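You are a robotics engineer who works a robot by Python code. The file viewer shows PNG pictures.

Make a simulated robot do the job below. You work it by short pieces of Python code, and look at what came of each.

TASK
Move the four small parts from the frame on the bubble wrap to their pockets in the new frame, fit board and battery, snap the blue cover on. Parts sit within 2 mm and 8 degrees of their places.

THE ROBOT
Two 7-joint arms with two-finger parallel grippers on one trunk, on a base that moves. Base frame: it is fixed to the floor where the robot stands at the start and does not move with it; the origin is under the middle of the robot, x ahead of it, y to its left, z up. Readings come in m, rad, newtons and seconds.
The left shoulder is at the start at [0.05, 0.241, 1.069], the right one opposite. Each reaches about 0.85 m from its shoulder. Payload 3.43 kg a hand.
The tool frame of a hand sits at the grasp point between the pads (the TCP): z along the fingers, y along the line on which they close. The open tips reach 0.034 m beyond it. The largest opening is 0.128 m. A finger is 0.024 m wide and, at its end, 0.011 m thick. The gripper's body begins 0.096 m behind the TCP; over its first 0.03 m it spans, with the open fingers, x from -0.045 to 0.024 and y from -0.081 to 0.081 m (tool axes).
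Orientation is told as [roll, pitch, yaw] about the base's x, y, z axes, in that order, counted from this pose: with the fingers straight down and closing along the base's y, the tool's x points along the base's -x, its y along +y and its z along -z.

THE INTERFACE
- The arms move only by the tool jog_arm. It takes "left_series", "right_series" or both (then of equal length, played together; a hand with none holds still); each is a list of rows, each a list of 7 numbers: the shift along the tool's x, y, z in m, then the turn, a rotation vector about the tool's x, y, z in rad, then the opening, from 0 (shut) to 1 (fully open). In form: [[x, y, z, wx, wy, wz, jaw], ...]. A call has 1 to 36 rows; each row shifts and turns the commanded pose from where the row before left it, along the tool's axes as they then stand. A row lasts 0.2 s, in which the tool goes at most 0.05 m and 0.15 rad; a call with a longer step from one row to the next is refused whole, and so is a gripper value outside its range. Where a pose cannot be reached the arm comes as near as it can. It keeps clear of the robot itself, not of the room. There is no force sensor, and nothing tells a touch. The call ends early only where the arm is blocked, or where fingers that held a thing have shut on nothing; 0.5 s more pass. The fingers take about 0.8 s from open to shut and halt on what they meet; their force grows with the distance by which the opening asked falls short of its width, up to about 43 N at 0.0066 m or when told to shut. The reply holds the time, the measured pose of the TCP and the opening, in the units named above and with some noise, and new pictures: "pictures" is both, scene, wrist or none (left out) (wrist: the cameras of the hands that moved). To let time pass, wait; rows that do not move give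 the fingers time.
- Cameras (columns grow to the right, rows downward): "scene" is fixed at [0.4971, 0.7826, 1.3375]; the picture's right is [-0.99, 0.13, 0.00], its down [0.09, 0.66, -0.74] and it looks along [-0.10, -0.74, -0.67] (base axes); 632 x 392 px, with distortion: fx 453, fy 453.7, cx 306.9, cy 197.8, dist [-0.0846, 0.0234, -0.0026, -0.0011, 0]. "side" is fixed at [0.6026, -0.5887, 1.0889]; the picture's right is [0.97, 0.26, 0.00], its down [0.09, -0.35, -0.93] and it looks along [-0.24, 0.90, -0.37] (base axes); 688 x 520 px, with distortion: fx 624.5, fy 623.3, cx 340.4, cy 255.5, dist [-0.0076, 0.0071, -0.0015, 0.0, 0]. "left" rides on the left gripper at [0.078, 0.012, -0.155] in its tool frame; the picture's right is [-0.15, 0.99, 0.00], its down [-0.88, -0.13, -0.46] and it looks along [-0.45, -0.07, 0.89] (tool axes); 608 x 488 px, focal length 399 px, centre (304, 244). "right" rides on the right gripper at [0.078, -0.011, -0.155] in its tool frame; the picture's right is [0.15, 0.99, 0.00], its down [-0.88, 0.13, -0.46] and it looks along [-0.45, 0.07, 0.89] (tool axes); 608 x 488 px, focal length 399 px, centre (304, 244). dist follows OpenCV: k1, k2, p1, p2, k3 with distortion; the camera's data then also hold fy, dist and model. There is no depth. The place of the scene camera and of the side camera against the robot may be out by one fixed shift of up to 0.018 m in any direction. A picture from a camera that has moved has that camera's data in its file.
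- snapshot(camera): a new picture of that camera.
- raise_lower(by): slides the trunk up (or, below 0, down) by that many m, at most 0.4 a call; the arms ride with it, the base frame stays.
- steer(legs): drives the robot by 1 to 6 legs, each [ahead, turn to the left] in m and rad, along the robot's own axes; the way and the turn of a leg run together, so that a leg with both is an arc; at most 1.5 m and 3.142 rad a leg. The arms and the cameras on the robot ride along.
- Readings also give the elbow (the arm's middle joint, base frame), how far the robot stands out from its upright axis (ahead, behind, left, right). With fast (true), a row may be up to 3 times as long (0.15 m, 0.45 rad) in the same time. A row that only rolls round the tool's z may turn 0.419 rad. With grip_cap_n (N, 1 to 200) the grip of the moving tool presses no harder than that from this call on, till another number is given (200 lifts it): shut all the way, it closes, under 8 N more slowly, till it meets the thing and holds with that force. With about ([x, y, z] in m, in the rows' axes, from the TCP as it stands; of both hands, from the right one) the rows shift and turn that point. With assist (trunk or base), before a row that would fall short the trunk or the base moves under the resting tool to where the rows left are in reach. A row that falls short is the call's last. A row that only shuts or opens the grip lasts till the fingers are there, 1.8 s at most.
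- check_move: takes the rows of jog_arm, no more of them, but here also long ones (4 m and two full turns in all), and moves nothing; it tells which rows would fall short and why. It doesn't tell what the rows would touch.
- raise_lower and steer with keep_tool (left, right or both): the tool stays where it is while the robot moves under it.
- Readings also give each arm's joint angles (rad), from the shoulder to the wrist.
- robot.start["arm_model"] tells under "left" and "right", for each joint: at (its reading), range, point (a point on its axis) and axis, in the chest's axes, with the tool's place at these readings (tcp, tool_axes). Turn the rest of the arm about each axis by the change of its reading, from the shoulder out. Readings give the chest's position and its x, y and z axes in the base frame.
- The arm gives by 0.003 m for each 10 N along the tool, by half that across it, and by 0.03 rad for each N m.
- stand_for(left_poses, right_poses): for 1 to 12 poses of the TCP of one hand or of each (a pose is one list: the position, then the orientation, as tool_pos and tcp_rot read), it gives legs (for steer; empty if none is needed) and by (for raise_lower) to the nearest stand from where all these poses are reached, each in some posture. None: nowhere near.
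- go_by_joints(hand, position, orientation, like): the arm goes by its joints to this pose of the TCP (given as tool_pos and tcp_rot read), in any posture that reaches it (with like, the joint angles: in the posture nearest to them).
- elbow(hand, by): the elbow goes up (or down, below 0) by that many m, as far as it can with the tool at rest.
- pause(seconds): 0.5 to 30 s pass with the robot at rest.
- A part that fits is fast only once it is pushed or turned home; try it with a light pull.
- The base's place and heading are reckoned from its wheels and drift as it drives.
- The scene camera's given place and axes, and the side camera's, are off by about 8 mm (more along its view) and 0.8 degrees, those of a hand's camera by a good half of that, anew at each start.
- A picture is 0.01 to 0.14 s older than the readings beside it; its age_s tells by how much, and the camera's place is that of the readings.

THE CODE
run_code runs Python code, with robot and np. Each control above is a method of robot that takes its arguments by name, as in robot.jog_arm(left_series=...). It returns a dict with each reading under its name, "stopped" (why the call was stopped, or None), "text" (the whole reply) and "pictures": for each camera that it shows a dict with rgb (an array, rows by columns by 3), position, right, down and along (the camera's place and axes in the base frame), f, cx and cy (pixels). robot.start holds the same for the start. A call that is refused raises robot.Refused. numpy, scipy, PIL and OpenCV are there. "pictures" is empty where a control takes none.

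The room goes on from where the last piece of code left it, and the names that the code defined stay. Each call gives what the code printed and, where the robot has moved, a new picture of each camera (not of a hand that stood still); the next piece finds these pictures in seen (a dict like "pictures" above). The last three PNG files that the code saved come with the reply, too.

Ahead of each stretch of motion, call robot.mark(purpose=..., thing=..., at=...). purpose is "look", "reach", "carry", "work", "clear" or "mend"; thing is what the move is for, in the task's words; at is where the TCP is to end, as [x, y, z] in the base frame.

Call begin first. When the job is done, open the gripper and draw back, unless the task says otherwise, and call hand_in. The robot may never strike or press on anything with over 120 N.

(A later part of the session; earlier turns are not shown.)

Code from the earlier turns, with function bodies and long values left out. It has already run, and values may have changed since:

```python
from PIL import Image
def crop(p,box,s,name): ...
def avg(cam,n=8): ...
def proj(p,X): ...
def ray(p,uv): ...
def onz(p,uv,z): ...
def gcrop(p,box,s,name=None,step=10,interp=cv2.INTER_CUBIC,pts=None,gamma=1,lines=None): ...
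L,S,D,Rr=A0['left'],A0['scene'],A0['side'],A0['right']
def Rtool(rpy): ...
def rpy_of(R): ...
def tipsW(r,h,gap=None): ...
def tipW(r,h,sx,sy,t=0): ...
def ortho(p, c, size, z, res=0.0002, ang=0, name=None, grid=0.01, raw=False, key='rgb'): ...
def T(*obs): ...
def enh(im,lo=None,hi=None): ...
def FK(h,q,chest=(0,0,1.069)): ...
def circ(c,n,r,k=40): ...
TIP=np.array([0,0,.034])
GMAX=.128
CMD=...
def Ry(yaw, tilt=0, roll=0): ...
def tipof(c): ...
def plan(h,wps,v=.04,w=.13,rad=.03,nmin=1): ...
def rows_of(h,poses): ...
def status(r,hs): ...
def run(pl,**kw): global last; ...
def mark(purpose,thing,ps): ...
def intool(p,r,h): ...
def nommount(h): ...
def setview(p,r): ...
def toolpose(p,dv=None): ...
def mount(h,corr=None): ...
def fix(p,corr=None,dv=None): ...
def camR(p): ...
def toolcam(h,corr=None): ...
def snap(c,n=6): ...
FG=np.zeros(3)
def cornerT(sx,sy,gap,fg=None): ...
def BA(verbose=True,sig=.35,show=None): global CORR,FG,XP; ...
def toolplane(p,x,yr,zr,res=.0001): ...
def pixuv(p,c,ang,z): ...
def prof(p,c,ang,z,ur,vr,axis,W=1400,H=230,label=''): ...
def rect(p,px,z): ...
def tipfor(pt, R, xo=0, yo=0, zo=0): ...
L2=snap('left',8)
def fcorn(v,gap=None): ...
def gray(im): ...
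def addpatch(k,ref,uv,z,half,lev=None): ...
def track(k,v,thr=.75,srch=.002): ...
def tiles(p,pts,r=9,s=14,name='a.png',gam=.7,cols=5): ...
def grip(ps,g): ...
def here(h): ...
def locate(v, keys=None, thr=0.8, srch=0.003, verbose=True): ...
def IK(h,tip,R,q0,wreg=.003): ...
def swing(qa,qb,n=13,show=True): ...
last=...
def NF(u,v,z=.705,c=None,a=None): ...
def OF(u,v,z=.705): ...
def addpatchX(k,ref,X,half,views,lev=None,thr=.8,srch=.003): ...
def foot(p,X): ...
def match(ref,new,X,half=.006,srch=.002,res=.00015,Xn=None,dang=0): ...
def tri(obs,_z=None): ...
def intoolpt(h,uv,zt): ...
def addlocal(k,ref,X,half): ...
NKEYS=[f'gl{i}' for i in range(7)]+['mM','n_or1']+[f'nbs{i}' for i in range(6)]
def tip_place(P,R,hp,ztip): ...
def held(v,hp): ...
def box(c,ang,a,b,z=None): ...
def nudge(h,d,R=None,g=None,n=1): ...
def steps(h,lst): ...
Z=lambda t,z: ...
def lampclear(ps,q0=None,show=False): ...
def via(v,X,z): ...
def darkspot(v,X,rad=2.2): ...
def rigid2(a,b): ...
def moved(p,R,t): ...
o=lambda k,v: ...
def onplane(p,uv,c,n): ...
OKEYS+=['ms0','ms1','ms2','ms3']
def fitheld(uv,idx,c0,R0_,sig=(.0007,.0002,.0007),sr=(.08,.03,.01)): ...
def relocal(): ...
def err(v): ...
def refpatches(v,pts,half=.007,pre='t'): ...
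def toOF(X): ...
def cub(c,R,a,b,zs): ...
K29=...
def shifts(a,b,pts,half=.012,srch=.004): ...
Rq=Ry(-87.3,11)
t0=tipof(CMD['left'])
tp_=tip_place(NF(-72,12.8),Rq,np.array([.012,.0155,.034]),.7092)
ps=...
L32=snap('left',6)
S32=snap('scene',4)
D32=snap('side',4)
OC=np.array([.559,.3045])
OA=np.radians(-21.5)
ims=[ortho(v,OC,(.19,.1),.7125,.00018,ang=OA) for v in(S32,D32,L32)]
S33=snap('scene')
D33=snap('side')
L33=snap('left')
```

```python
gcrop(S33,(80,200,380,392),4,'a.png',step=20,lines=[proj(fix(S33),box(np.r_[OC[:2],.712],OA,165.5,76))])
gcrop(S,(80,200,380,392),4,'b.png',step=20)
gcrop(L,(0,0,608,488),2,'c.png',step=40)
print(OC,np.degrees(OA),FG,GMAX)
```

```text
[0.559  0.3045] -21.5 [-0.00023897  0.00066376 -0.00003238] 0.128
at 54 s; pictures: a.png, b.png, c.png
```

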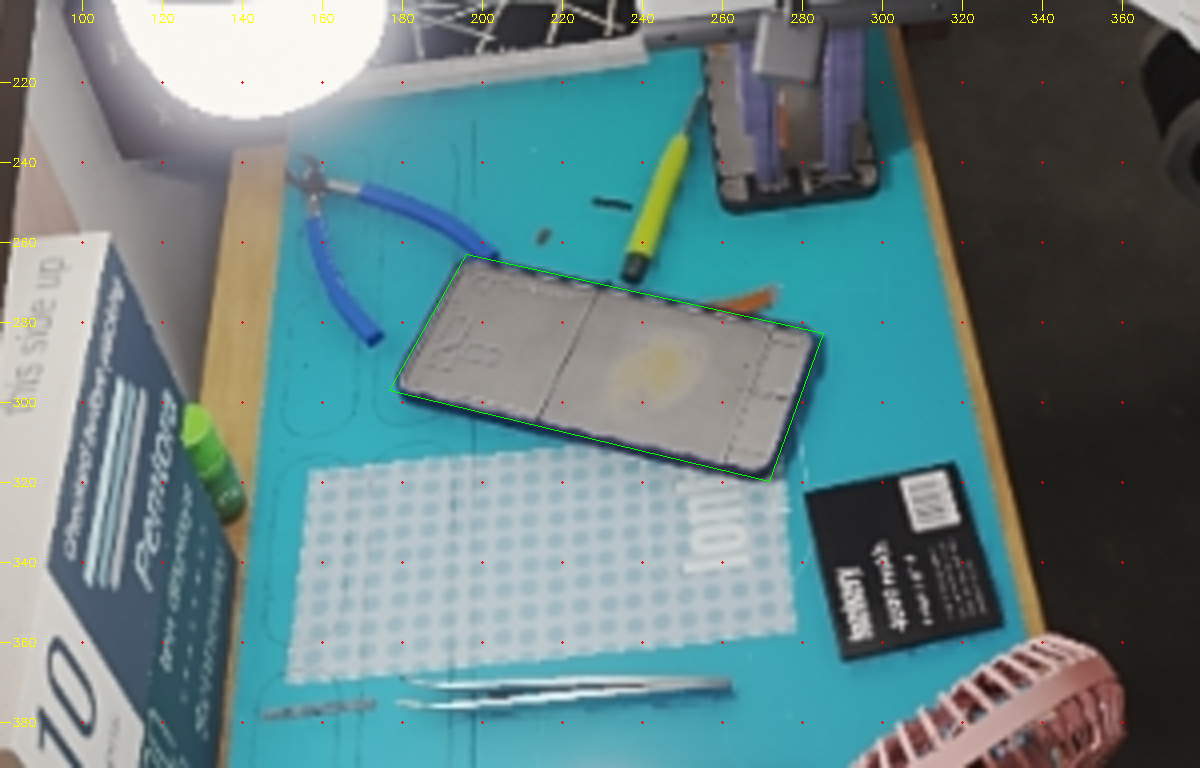

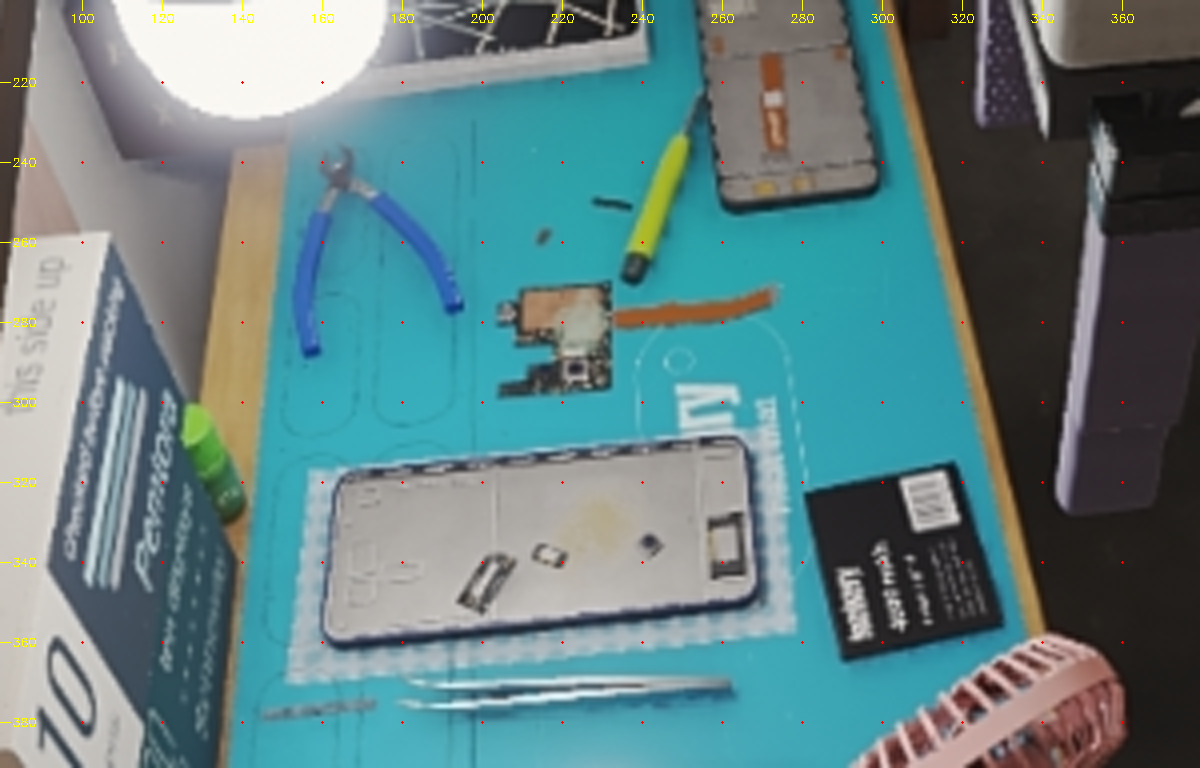

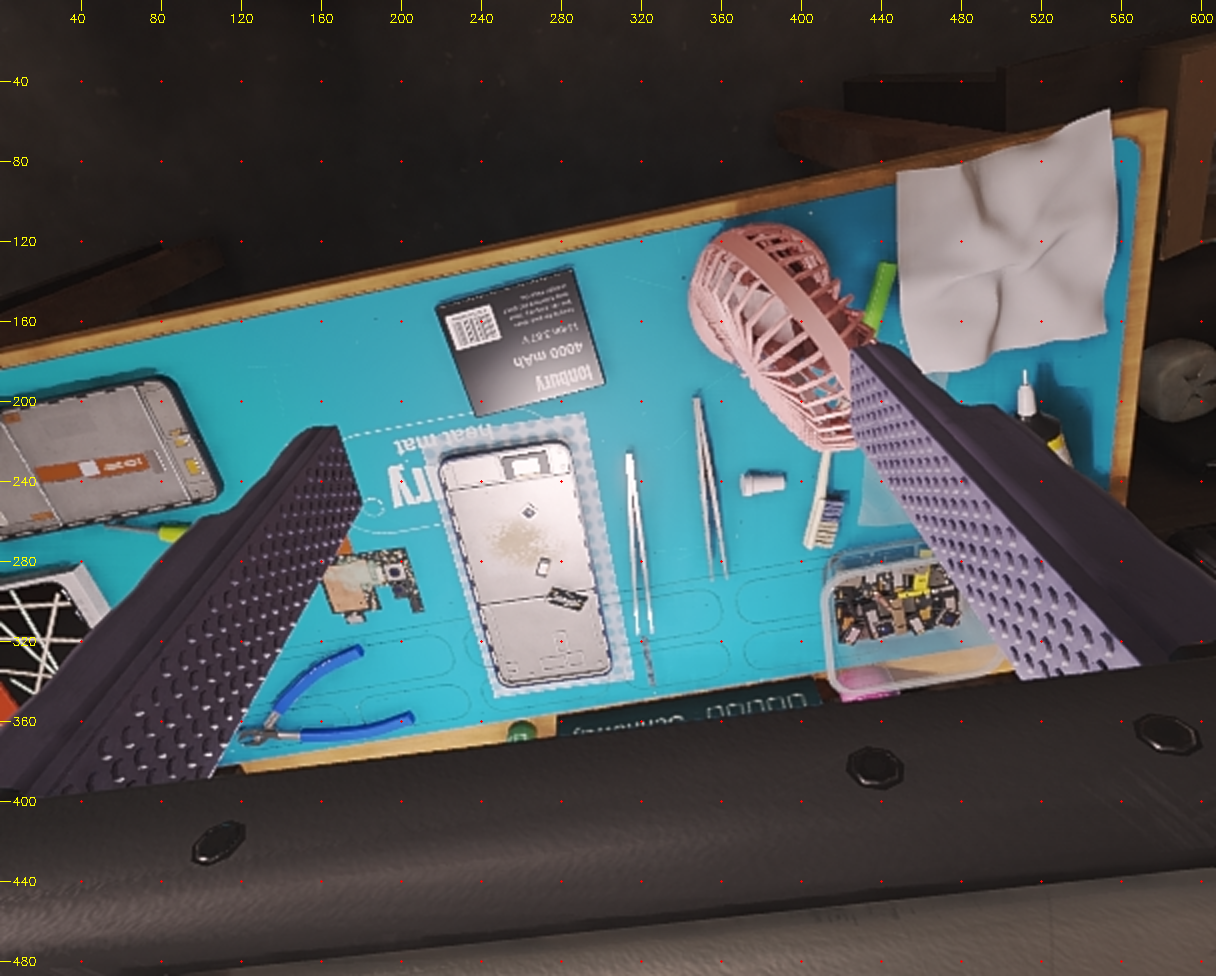

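```python
Rg=Ry(-21.5,5); t0=tipof(CMD['left'])
hov=OF(-32,0,.745)
ps=plan('left',[(Z(t0,.735),None,None),(Z((t0+hov)/2,.76),Ry(-55,8),.06),(hov,Rg,.092)],w=.145,rad=.02)
print(len(ps),lampclear(ps,show=True))
for u in(-25,-32,-40):
  for tl in (3,5,7):
    Rp=Ry(0.5,tl); p=np.array([.584+u*1e-3,.383,.704])
    print(u,tl,lampclear(ps+steps('left',[(OF(u,0,.73),Ry(-21.5,tl),.076),(Z(p,.73),Rp,.076),(p,Rp,.076),(Z(p,.75),Rp,.09)]))[-4:])
print(robot.check_move(left_series=rows_of('left',ps))['text'])
for p,R,g in ps: print(np.round(p+R@TIP,4),round(g,3))
```

```text
q end [ 1.36  0.93 -1.43  1.53  1.42 -1.45  0.22] err 0.0 wrist [0.507 0.325 1.014]
11 [126. 124. 114. 101.  90.  80.  68.  62.  59.  51.  47.]
-25 3 [39.  8. 16.  7.]
-25 5 [44. 15. 23. 15.]
-25 7 [50. 23. 30. 22.]
-32 3 [43. 14. 21. 13.]
-32 5 [48. 21. 28. 21.]
-32 7 [54. 29. 36. 29.]
-40 3 [47. 20. 27. 19.]
-40 5 [53. 28. 35. 27.]
-40 7 [59. 36. 43. 36.]
every row is in reach
[0.4696 0.1963 0.7224] 0.02
[0.4721 0.2015 0.7346] 0.025
[0.4802 0.2178 0.744 ] 0.034
[0.4874 0.2322 0.7499] 0.044
[0.4944 0.2463 0.7554] 0.054
[0.5014 0.2604 0.7573] 0.062
[0.5085 0.2746 0.7554] 0.07
[0.5154 0.2885 0.7519] 0.077
[0.5223 0.3024 0.7485] 0.085
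[0.5273 0.3124 0.7459] 0.09
[0.5292 0.3162 0.745 ] 0.092
at 54 s; pictures: scene, side
```

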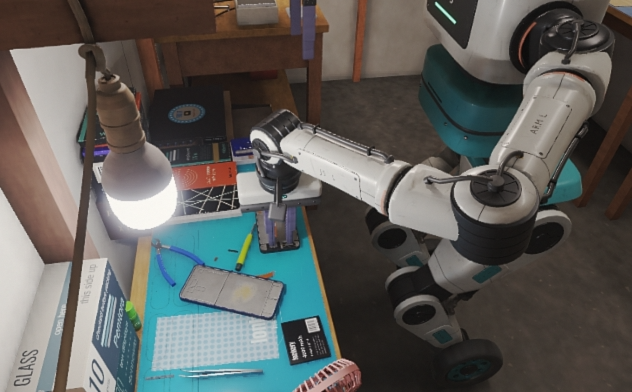

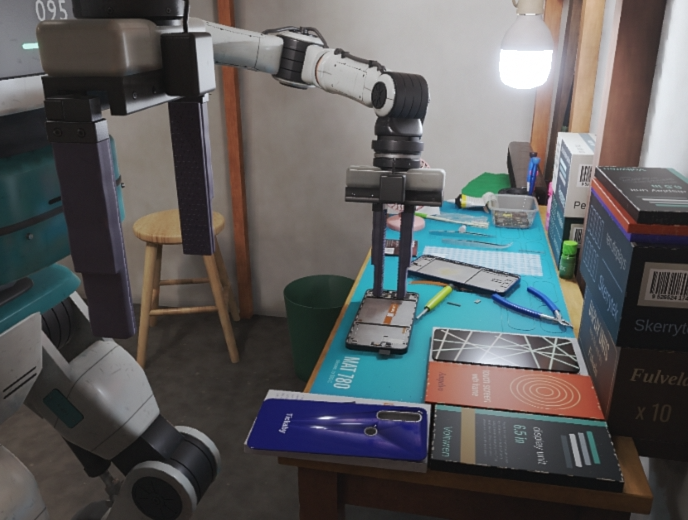

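```python
hov=OF(-32,0,.732)
ps=plan('left',[(Z(t0,.735),None,None),(Z((t0+hov)/2,.75),Ry(-55,8),.06),(hov,Rg,.092)],w=.145,rad=.02)
print(np.round(ps[0][0]+ps[0][1]@TIP,4))
mark('mend','old frame',ps); run({'left':ps},grip_cap_n=15)
L34=snap('left');S34=snap('scene');D34=snap('side')
o=locate(L34,OKEYS+NKEYS); print([x[0] for x in o])
gcrop(L34,(0,0,608,488),2,'a.png',step=40,lines=[proj(fix(L34),box(np.r_[OC[:2],.712],OA,165.5,76))])
gcrop(D34,(330,230,600,370),4,'b.png',step=20)
```

```text
[0.4696 0.1963 0.7224]
left t 56.9 tip cmd [0.5292 0.3162 0.732 ] read-cmd mm [-1.  -1.5  0.7] rot err deg [-0.01  0.14  0.18] gap 0.0927 stopped None
n 1 rms px 0.01 dv [-0.39  0.54  0.07  0.19  0.12  0.17] tip [0.52879 0.31506 0.73292] tip-cmd [-0.44 -1.17  0.92] rot-cmd [-0.02  0.14  0.2 ]
['mt5']
at 57 s; pictures: scene, left, side, a.png, b.png
```

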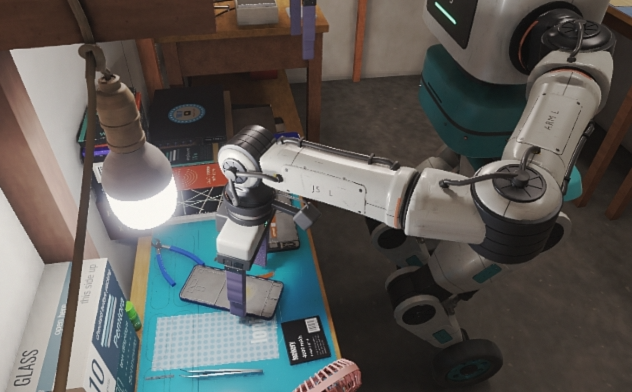

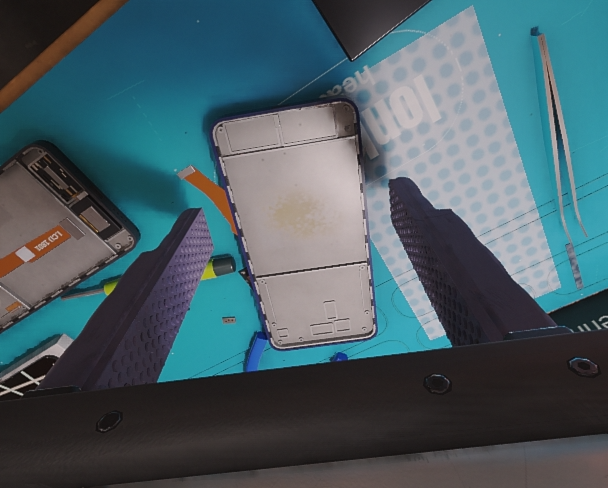

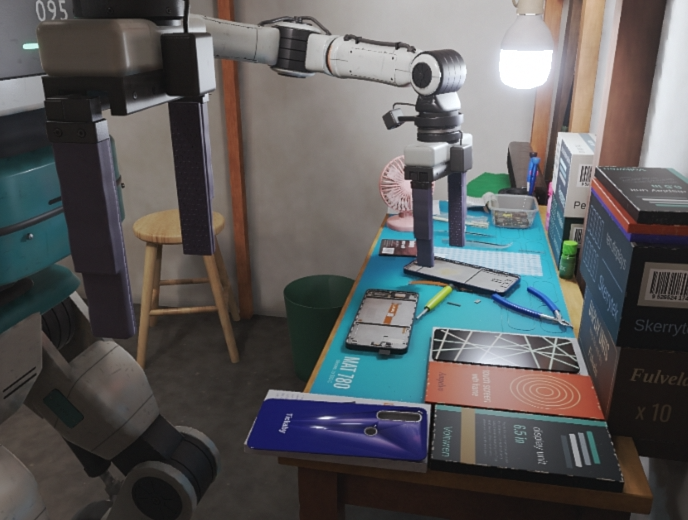

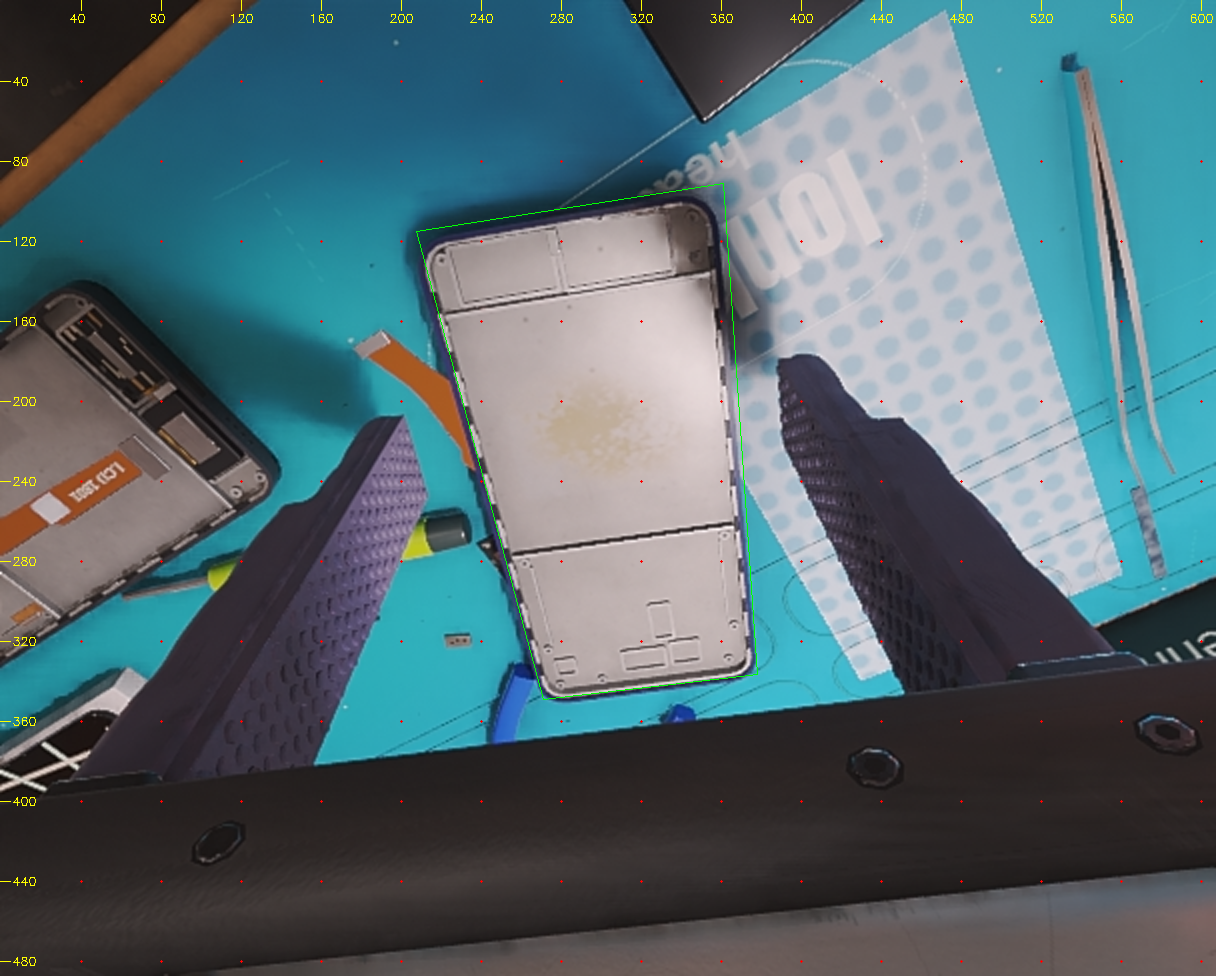

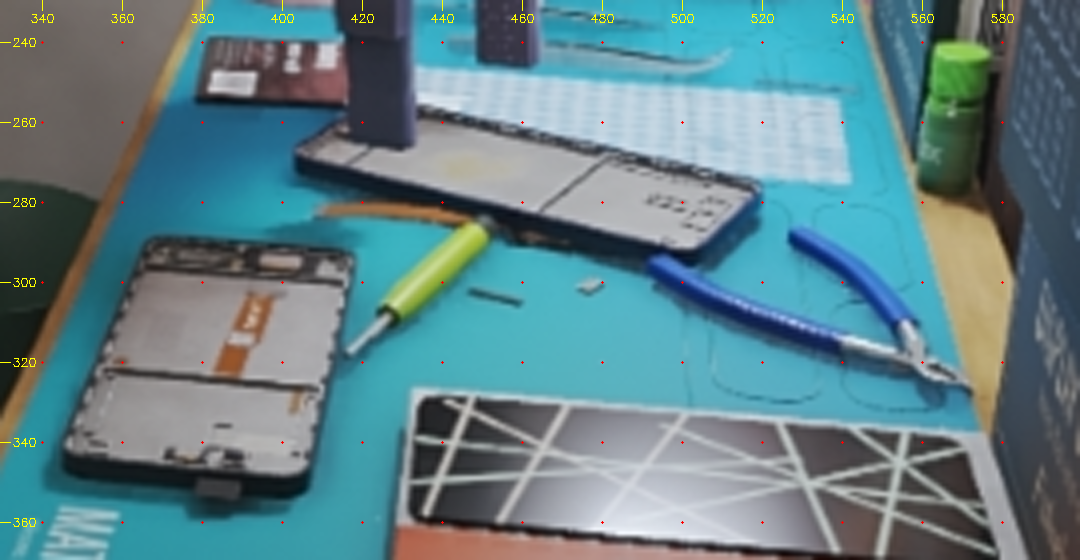

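```python
vs=[k for k,v in globals().items() if isinstance(v,dict) and 'rgb' in v and v.get('cam')=='left' and 'tp' in v]
for k in vs: print(k,np.round(globals()[k]['tp'],3),end='; ')
ortho(L2,(.586,.383),(.19,.1),.7062,.00016,name='a.png')
ortho(L34,OC[:2],(.19,.1),.708,.00016,ang=OA,name='b.png')
gcrop(L34,(200,90,390,360),5,'c.png',step=10)
```

```text
v [0.519 0.392 0.746]; L [0.409 0.453 0.958]; L1 [0.515 0.394 0.776]; L2 [0.546 0.392 0.746]; L3 [0.548 0.392 0.741]; L3b [0.409 0.388 0.848]; L3c [0.43  0.248 0.804]; L4 [0.489 0.109 0.76 ]; L5 [0.492 0.071 0.743]; L6 [0.491 0.07  0.743]; L7 [0.491 0.07  0.743]; L8 [0.482 0.071 0.744]; L9 [0.607 0.391 0.753]; L10 [0.603 0.391 0.744]; L11 [0.602 0.393 0.744]; L12 [0.448 0.205 0.751]; L13 [0.451 0.207 0.747]; L14 [0.452 0.206 0.746]; L15 [0.451 0.204 0.747]; L16 [0.458 0.19  0.744]; L17 [0.583 0.391 0.747]; L18 [0.583 0.39  0.742]; L19 [0.581 0.391 0.743]; L20 [0.476 0.067 0.748]; L21 [0.478 0.067 0.746]; L22 [0.479 0.067 0.746]; L23 [0.462 0.064 0.744]; L24 [0.516 0.392 0.749]; L25 [0.517 0.394 0.746]; L26 [0.519 0.393 0.745]; L27 [0.519 0.392 0.746]; L28 [0.518 0.393 0.745]; L29 [0.483 0.204 0.75 ]; L30 [0.482 0.204 0.747]; L31 [0.482 0.203 0.747]; L32 [0.469 0.203 0.745]; L33 [0.469 0.203 0.745]; L34 [0.526 0.316 0.767];
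at 57 s; pictures: a.png, b.png, c.png
```

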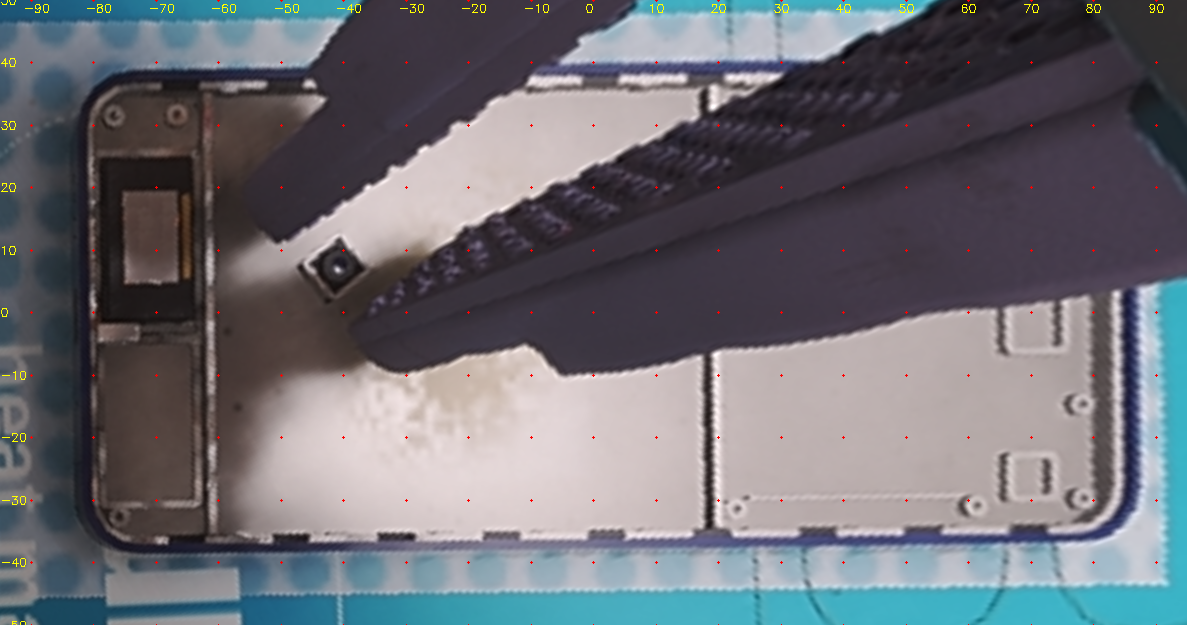

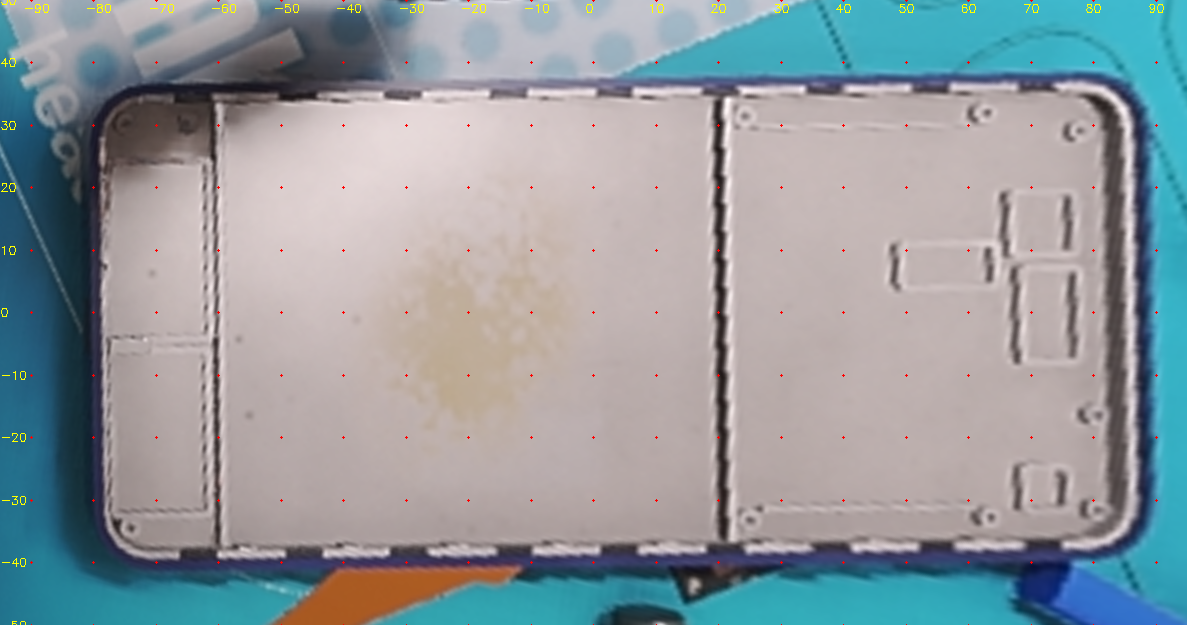

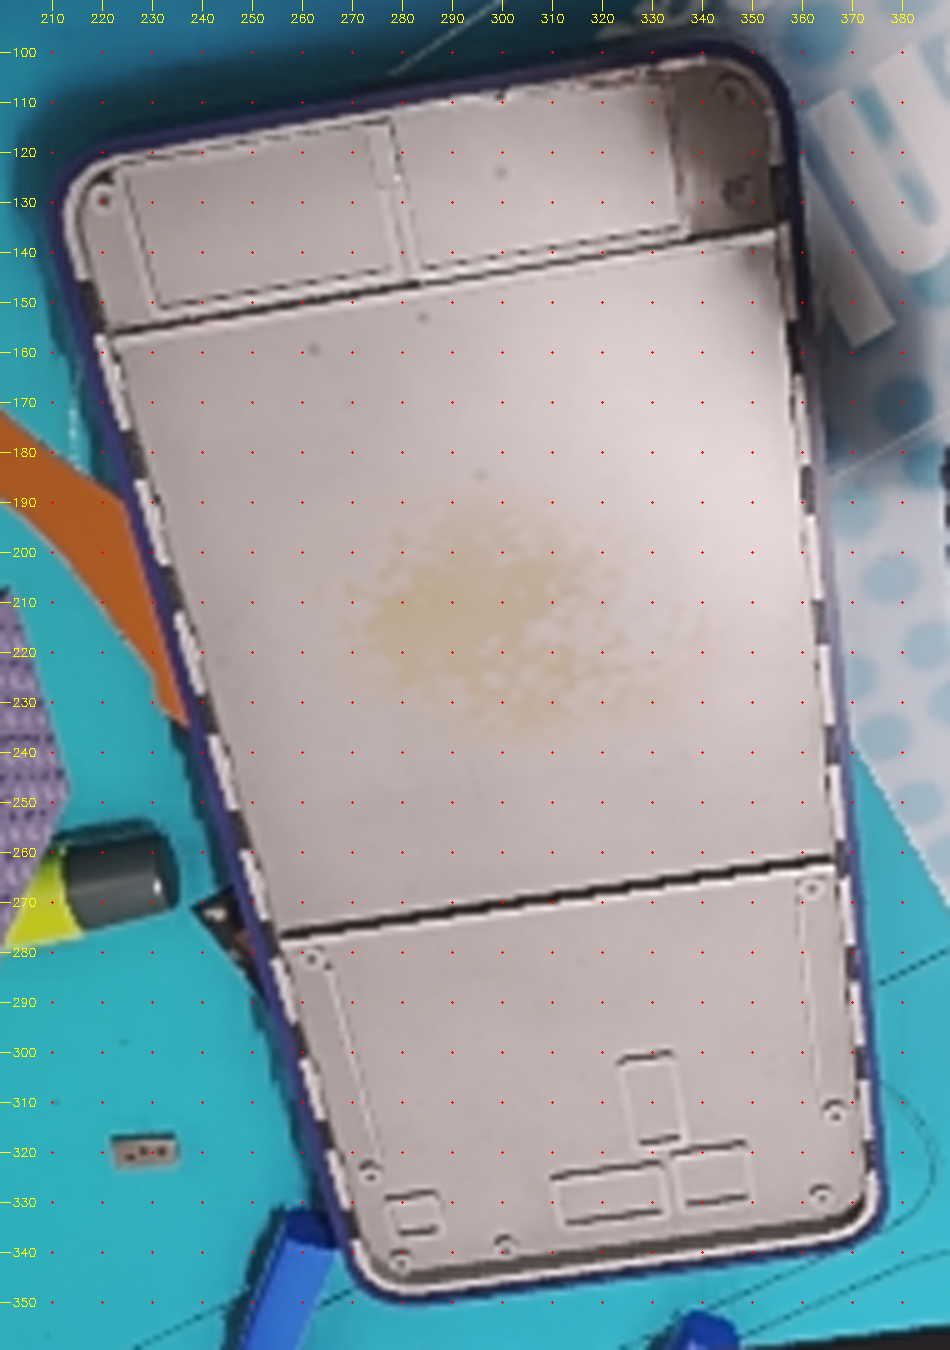

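```python
c_=OF(1.5,-1.7); OC=np.array(c_[:2]); OA=np.radians(-20.6)
Rg=Ry(-20.7,5); tg=OF(-33,0.5,.7070); e=err(L34)
ps=plan('left',[(tg-np.r_[e[:2]*.6,e[2]*.3],Rg,.089)],v=.02,nmin=3); ps=grip(ps,0)
mark('mend','old frame',ps); run({'left':ps},grip_cap_n=15)
L35=snap('left');D35=snap('side')
print(err(L35))
ortho(L35,OC[:2],(.19,.12),.709,.00016,ang=OA,name='a.png')
gcrop(D35,(330,230,600,370),4,'b.png',step=20)
```

```text
left t 59.6 tip cmd [0.5293 0.3151 0.7067] read-cmd mm [-1.2 -0.5  1. ] rot err deg [ 0.03  0.25 -0.16] gap 0.0755 stopped None
[-0.00075444 -0.00142384  0.00052579]
at 60 s; pictures: scene, left, side, a.png, b.png
```

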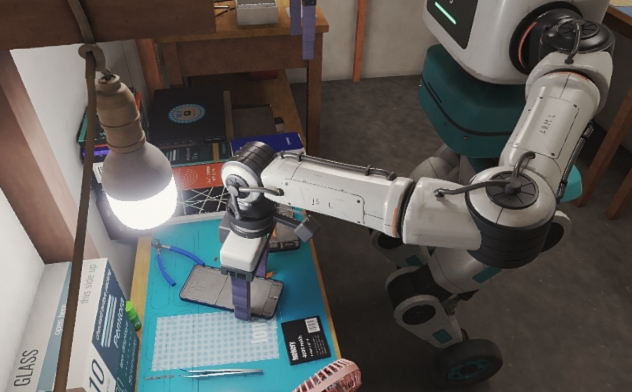

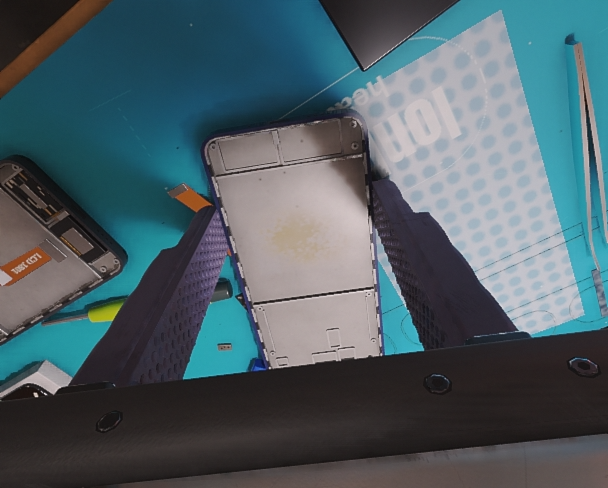

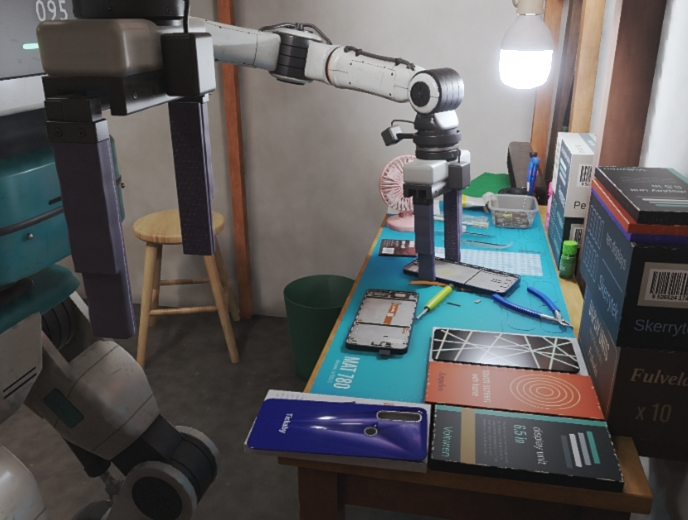

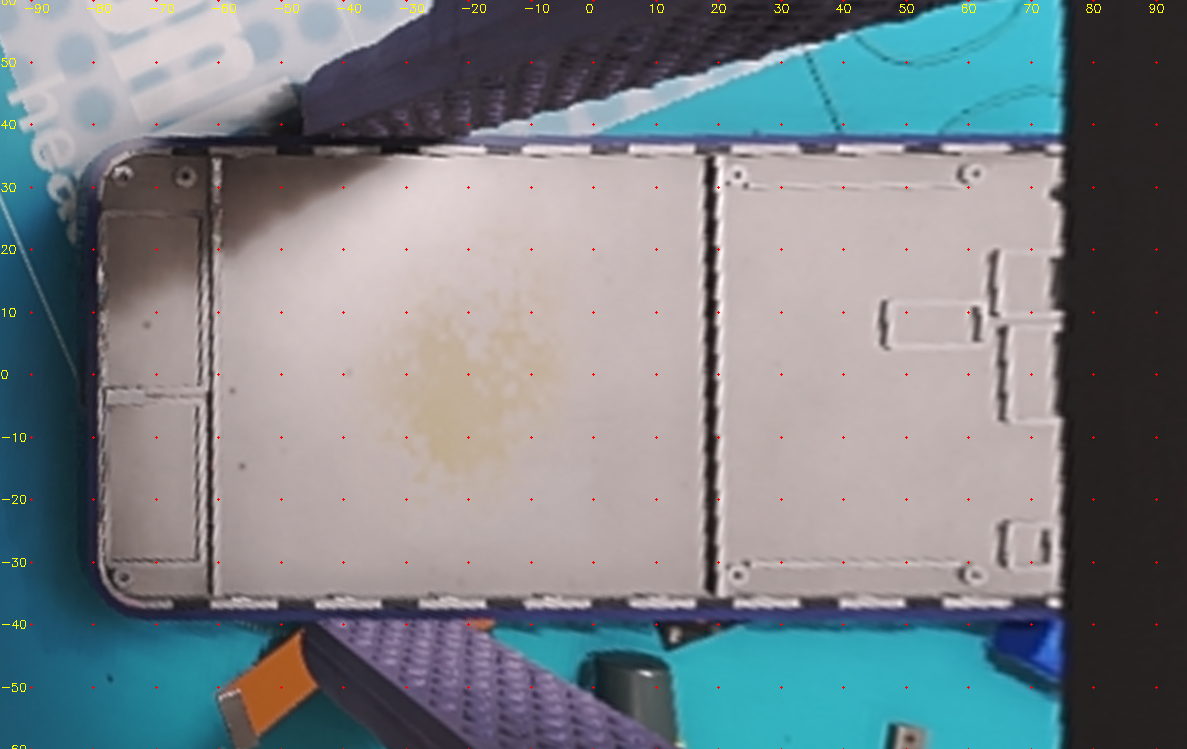

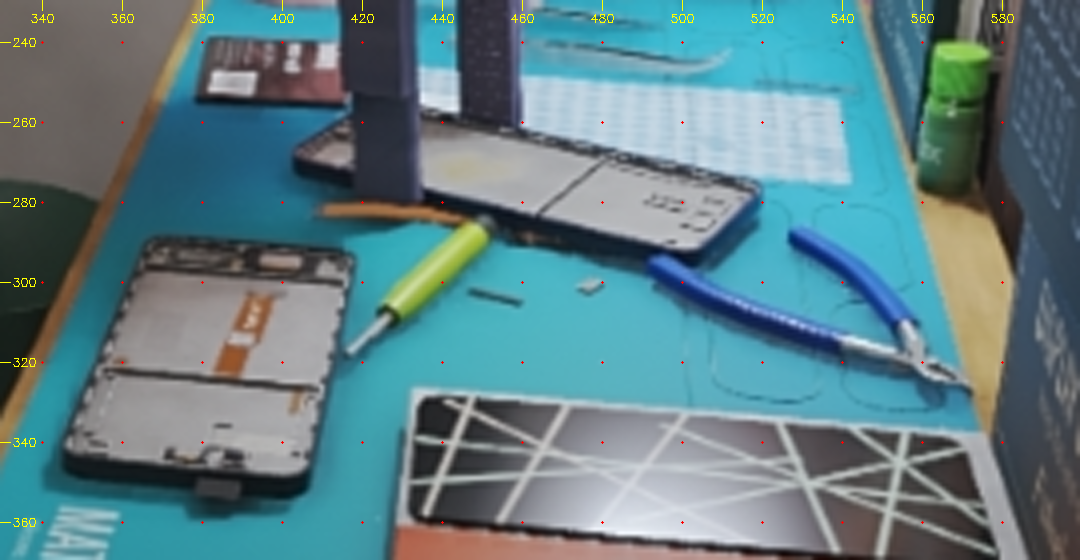

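```python
t0=tipof(CMD['left']); tgrip=t0.copy()
ps=plan('left',[(t0+[.001,.003,.012],None,None),(t0+[.003,.010,.024],None,None)],v=.015,rad=.008)
print(len(ps),lampclear(ps))
mark('mend','old frame',ps); run({'left':ps})
L36=snap('left');D36=snap('side')
gcrop(D36,(330,210,600,370),4,'b.png',step=20)
```

```text
4 [51. 47. 42. 41.]
left t 60.9 tip cmd [0.5323 0.3251 0.7307] read-cmd mm [-0.2 -0.8 -0.3] rot err deg [ 0.03  0.25 -0.16] gap 0.0755 stopped None
at 61 s; pictures: scene, left, side, b.png
```

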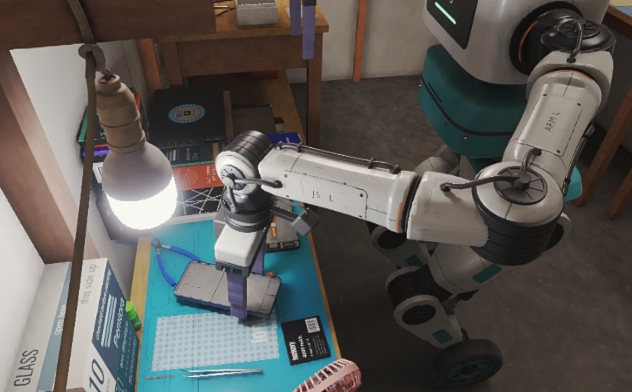

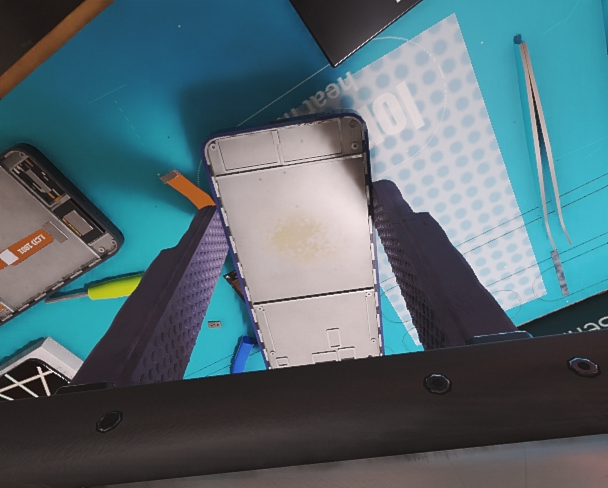

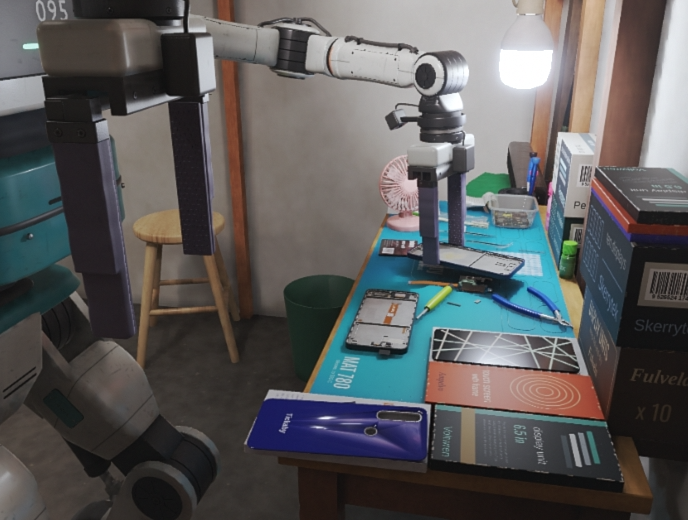

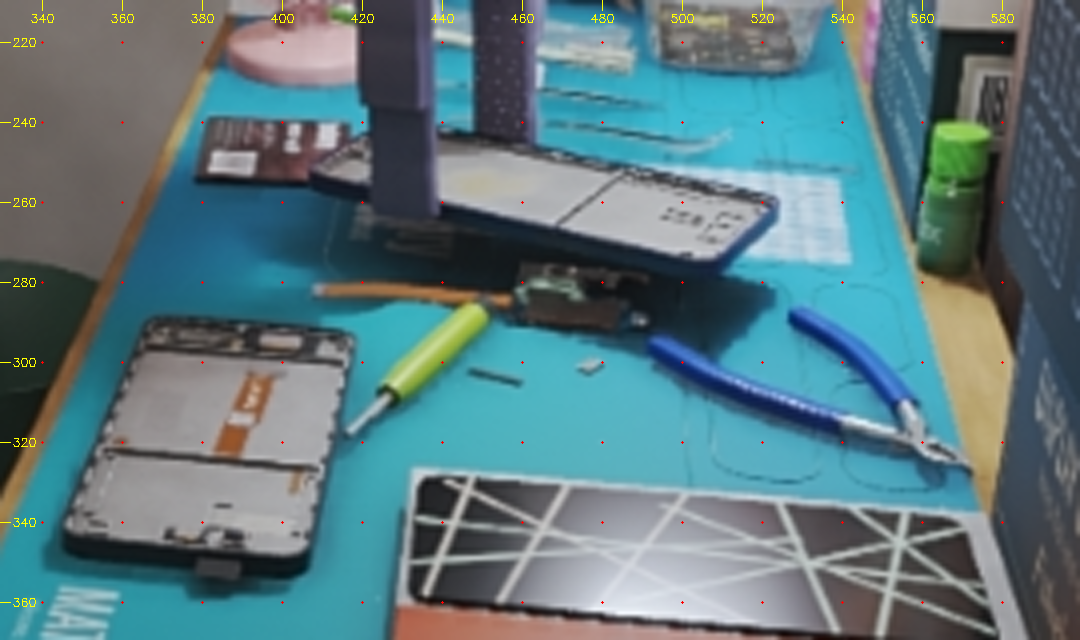

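```python
Rp=Ry(0.5,5); tg=np.array([.586-.033,.3835,.7040])
ps=plan('left',[(Z(tg,.726),Rp,None),(Z(tg,.709),Rp,None)],v=.03,w=.1,rad=.012)+steps('left',[(Z(tg,.7058),Rp),(tg,Rp),(tg,Rp)])
ps=grip(ps,.088)
print(len(ps),lampclear(ps))
mark('mend','old frame',ps); run({'left':ps})
L37=snap('left');D37=snap('side');S37=snap('scene')
o=locate(L37,OKEYS+NKEYS); print([x[0] for x in o])
gcrop(D37,(330,210,600,370),4,'b.png',step=20)
gcrop(L37,(0,0,608,488),2,'a.png',step=40)
```

```text
11 [38. 31. 25. 22. 21. 24. 26. 27. 28. 28. 28.]
left t 68.0 tip cmd [0.553  0.3835 0.704 ] read-cmd mm [-0.8  0.3  1.6] rot err deg [-0.17  0.24 -0.29] gap 0.0885 stopped None
n 9 rms px 0.07 dv [-0.25  0.47 -0.28  0.17 -0.62  2.46] tip [0.55202 0.38367 0.70467] tip-cmd [-0.98  0.17  0.67] rot-cmd [-0.2   0.14 -0.09]
['bt1', 'mt1', 'mt2', 'mt3', 'mt4', 'mt5', 'ms0', 'ms1', 'ms3']
at 68 s; pictures: scene, left, side, b.png, a.png
```

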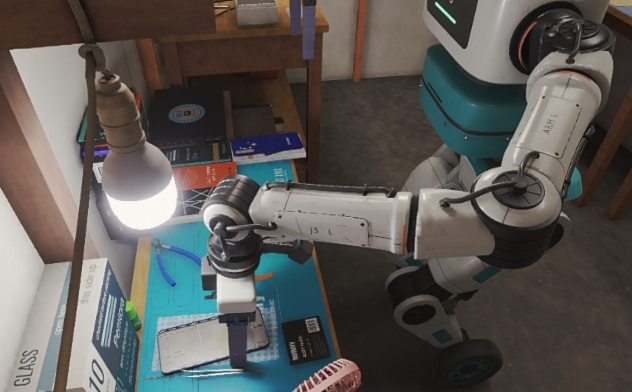

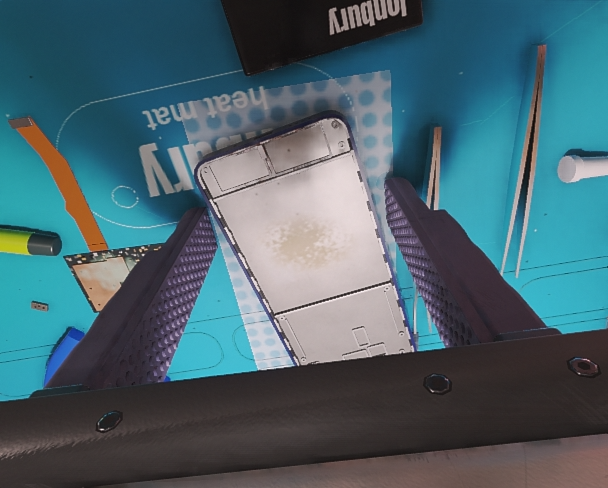

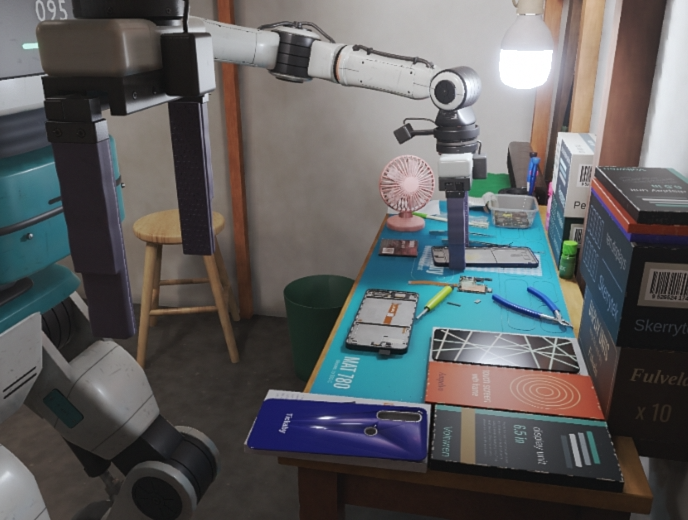

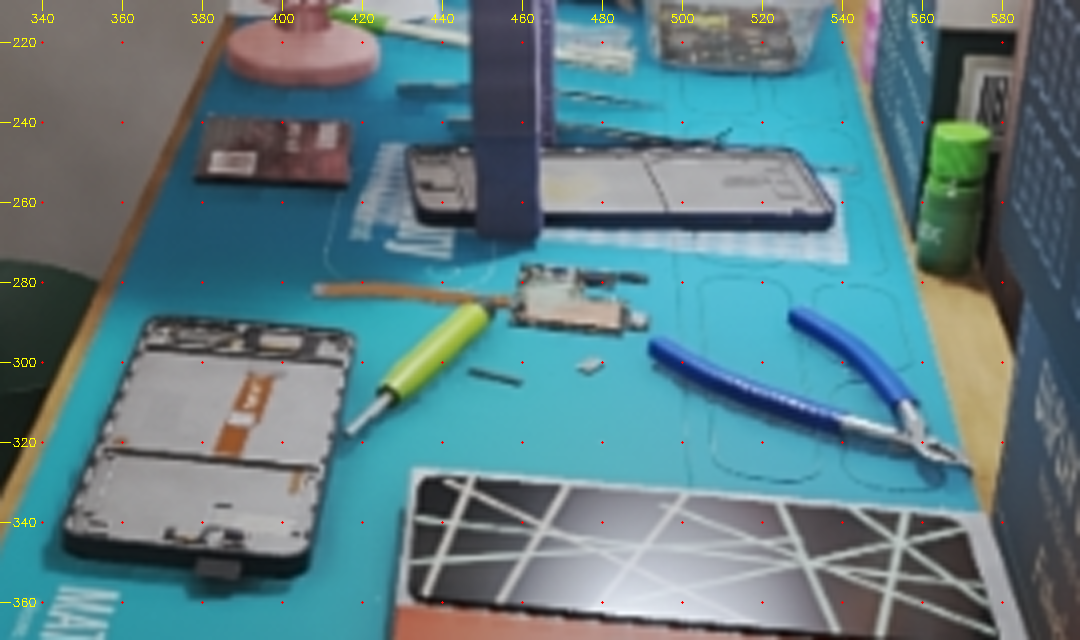

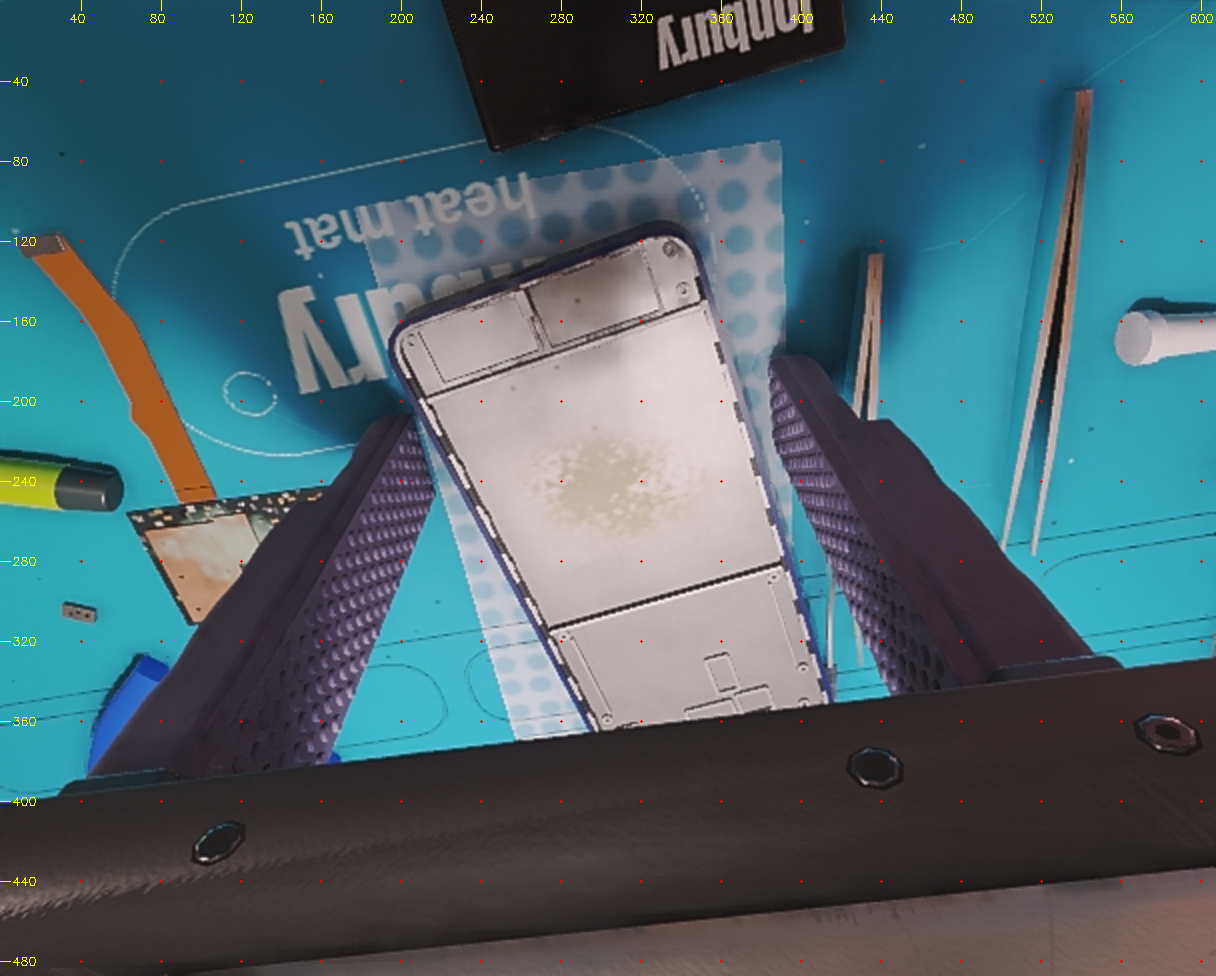

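```python
print(last['text'])
L38=snap('left');S38=snap('scene');D38=snap('side')
L38['dv']=L37['dv']
a=ortho(L37,(.586,.383),(.2,.14),.7062,.0002);b=ortho(L38,(.586,.383),(.2,.14),.7062,.0002)
Image.fromarray(np.vstack([a,b])).save('a.png')
Image.fromarray(np.vstack([gcrop(S38,(130,290,350,392),5,step=20),gcrop(S,(130,290,350,392),5,step=20)])).save('b.png')
print(np.abs(L38['rgb'].astype(float)-L37['rgb']).mean())
```

```text
time: 68.0
left_tool_pos: [0.5494, 0.3839, 0.7395]
left_tcp_rot: [-0.003, -0.083, 0.004]
left_finger_gap: 0.0885
left_joint angles: [1.29, 0.92, -1.433, 1.302, 1.4, -1.363, 0.391]
left_elbow: [0.2492, 0.4779, 1.0162]
right_tool_pos: [0.3793, -0.2289, 0.9357]
right_tcp_rot: [0.0, -0.001, 0.09]
right_finger_gap: 0.1282
right_joint angles: [1.826, 0.972, -1.517, 2.068, -1.316, 1.733, -2.112]
right_elbow: [0.2349, -0.4876, 1.1208]
left joints allow a turn about the tool's z of: [3.316, -2.618]
trunk travel left (down, up): [-0.24, 0.161]
robot x, y, heading: [-0.0017, -0.0006, -0.002]
stands out: [0.586, 0.28, 0.537, 0.547]
chest position: [-0.0012, -0.0009, 1.0689]
chest axes: [[1.0, 0.0, 0.0001], [0.0, 1.0, 0.0002], [-0.0001, -0.0002, 1.0]]
3.2231438290911707
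at 68 s; pictures: a.png, b.png
```

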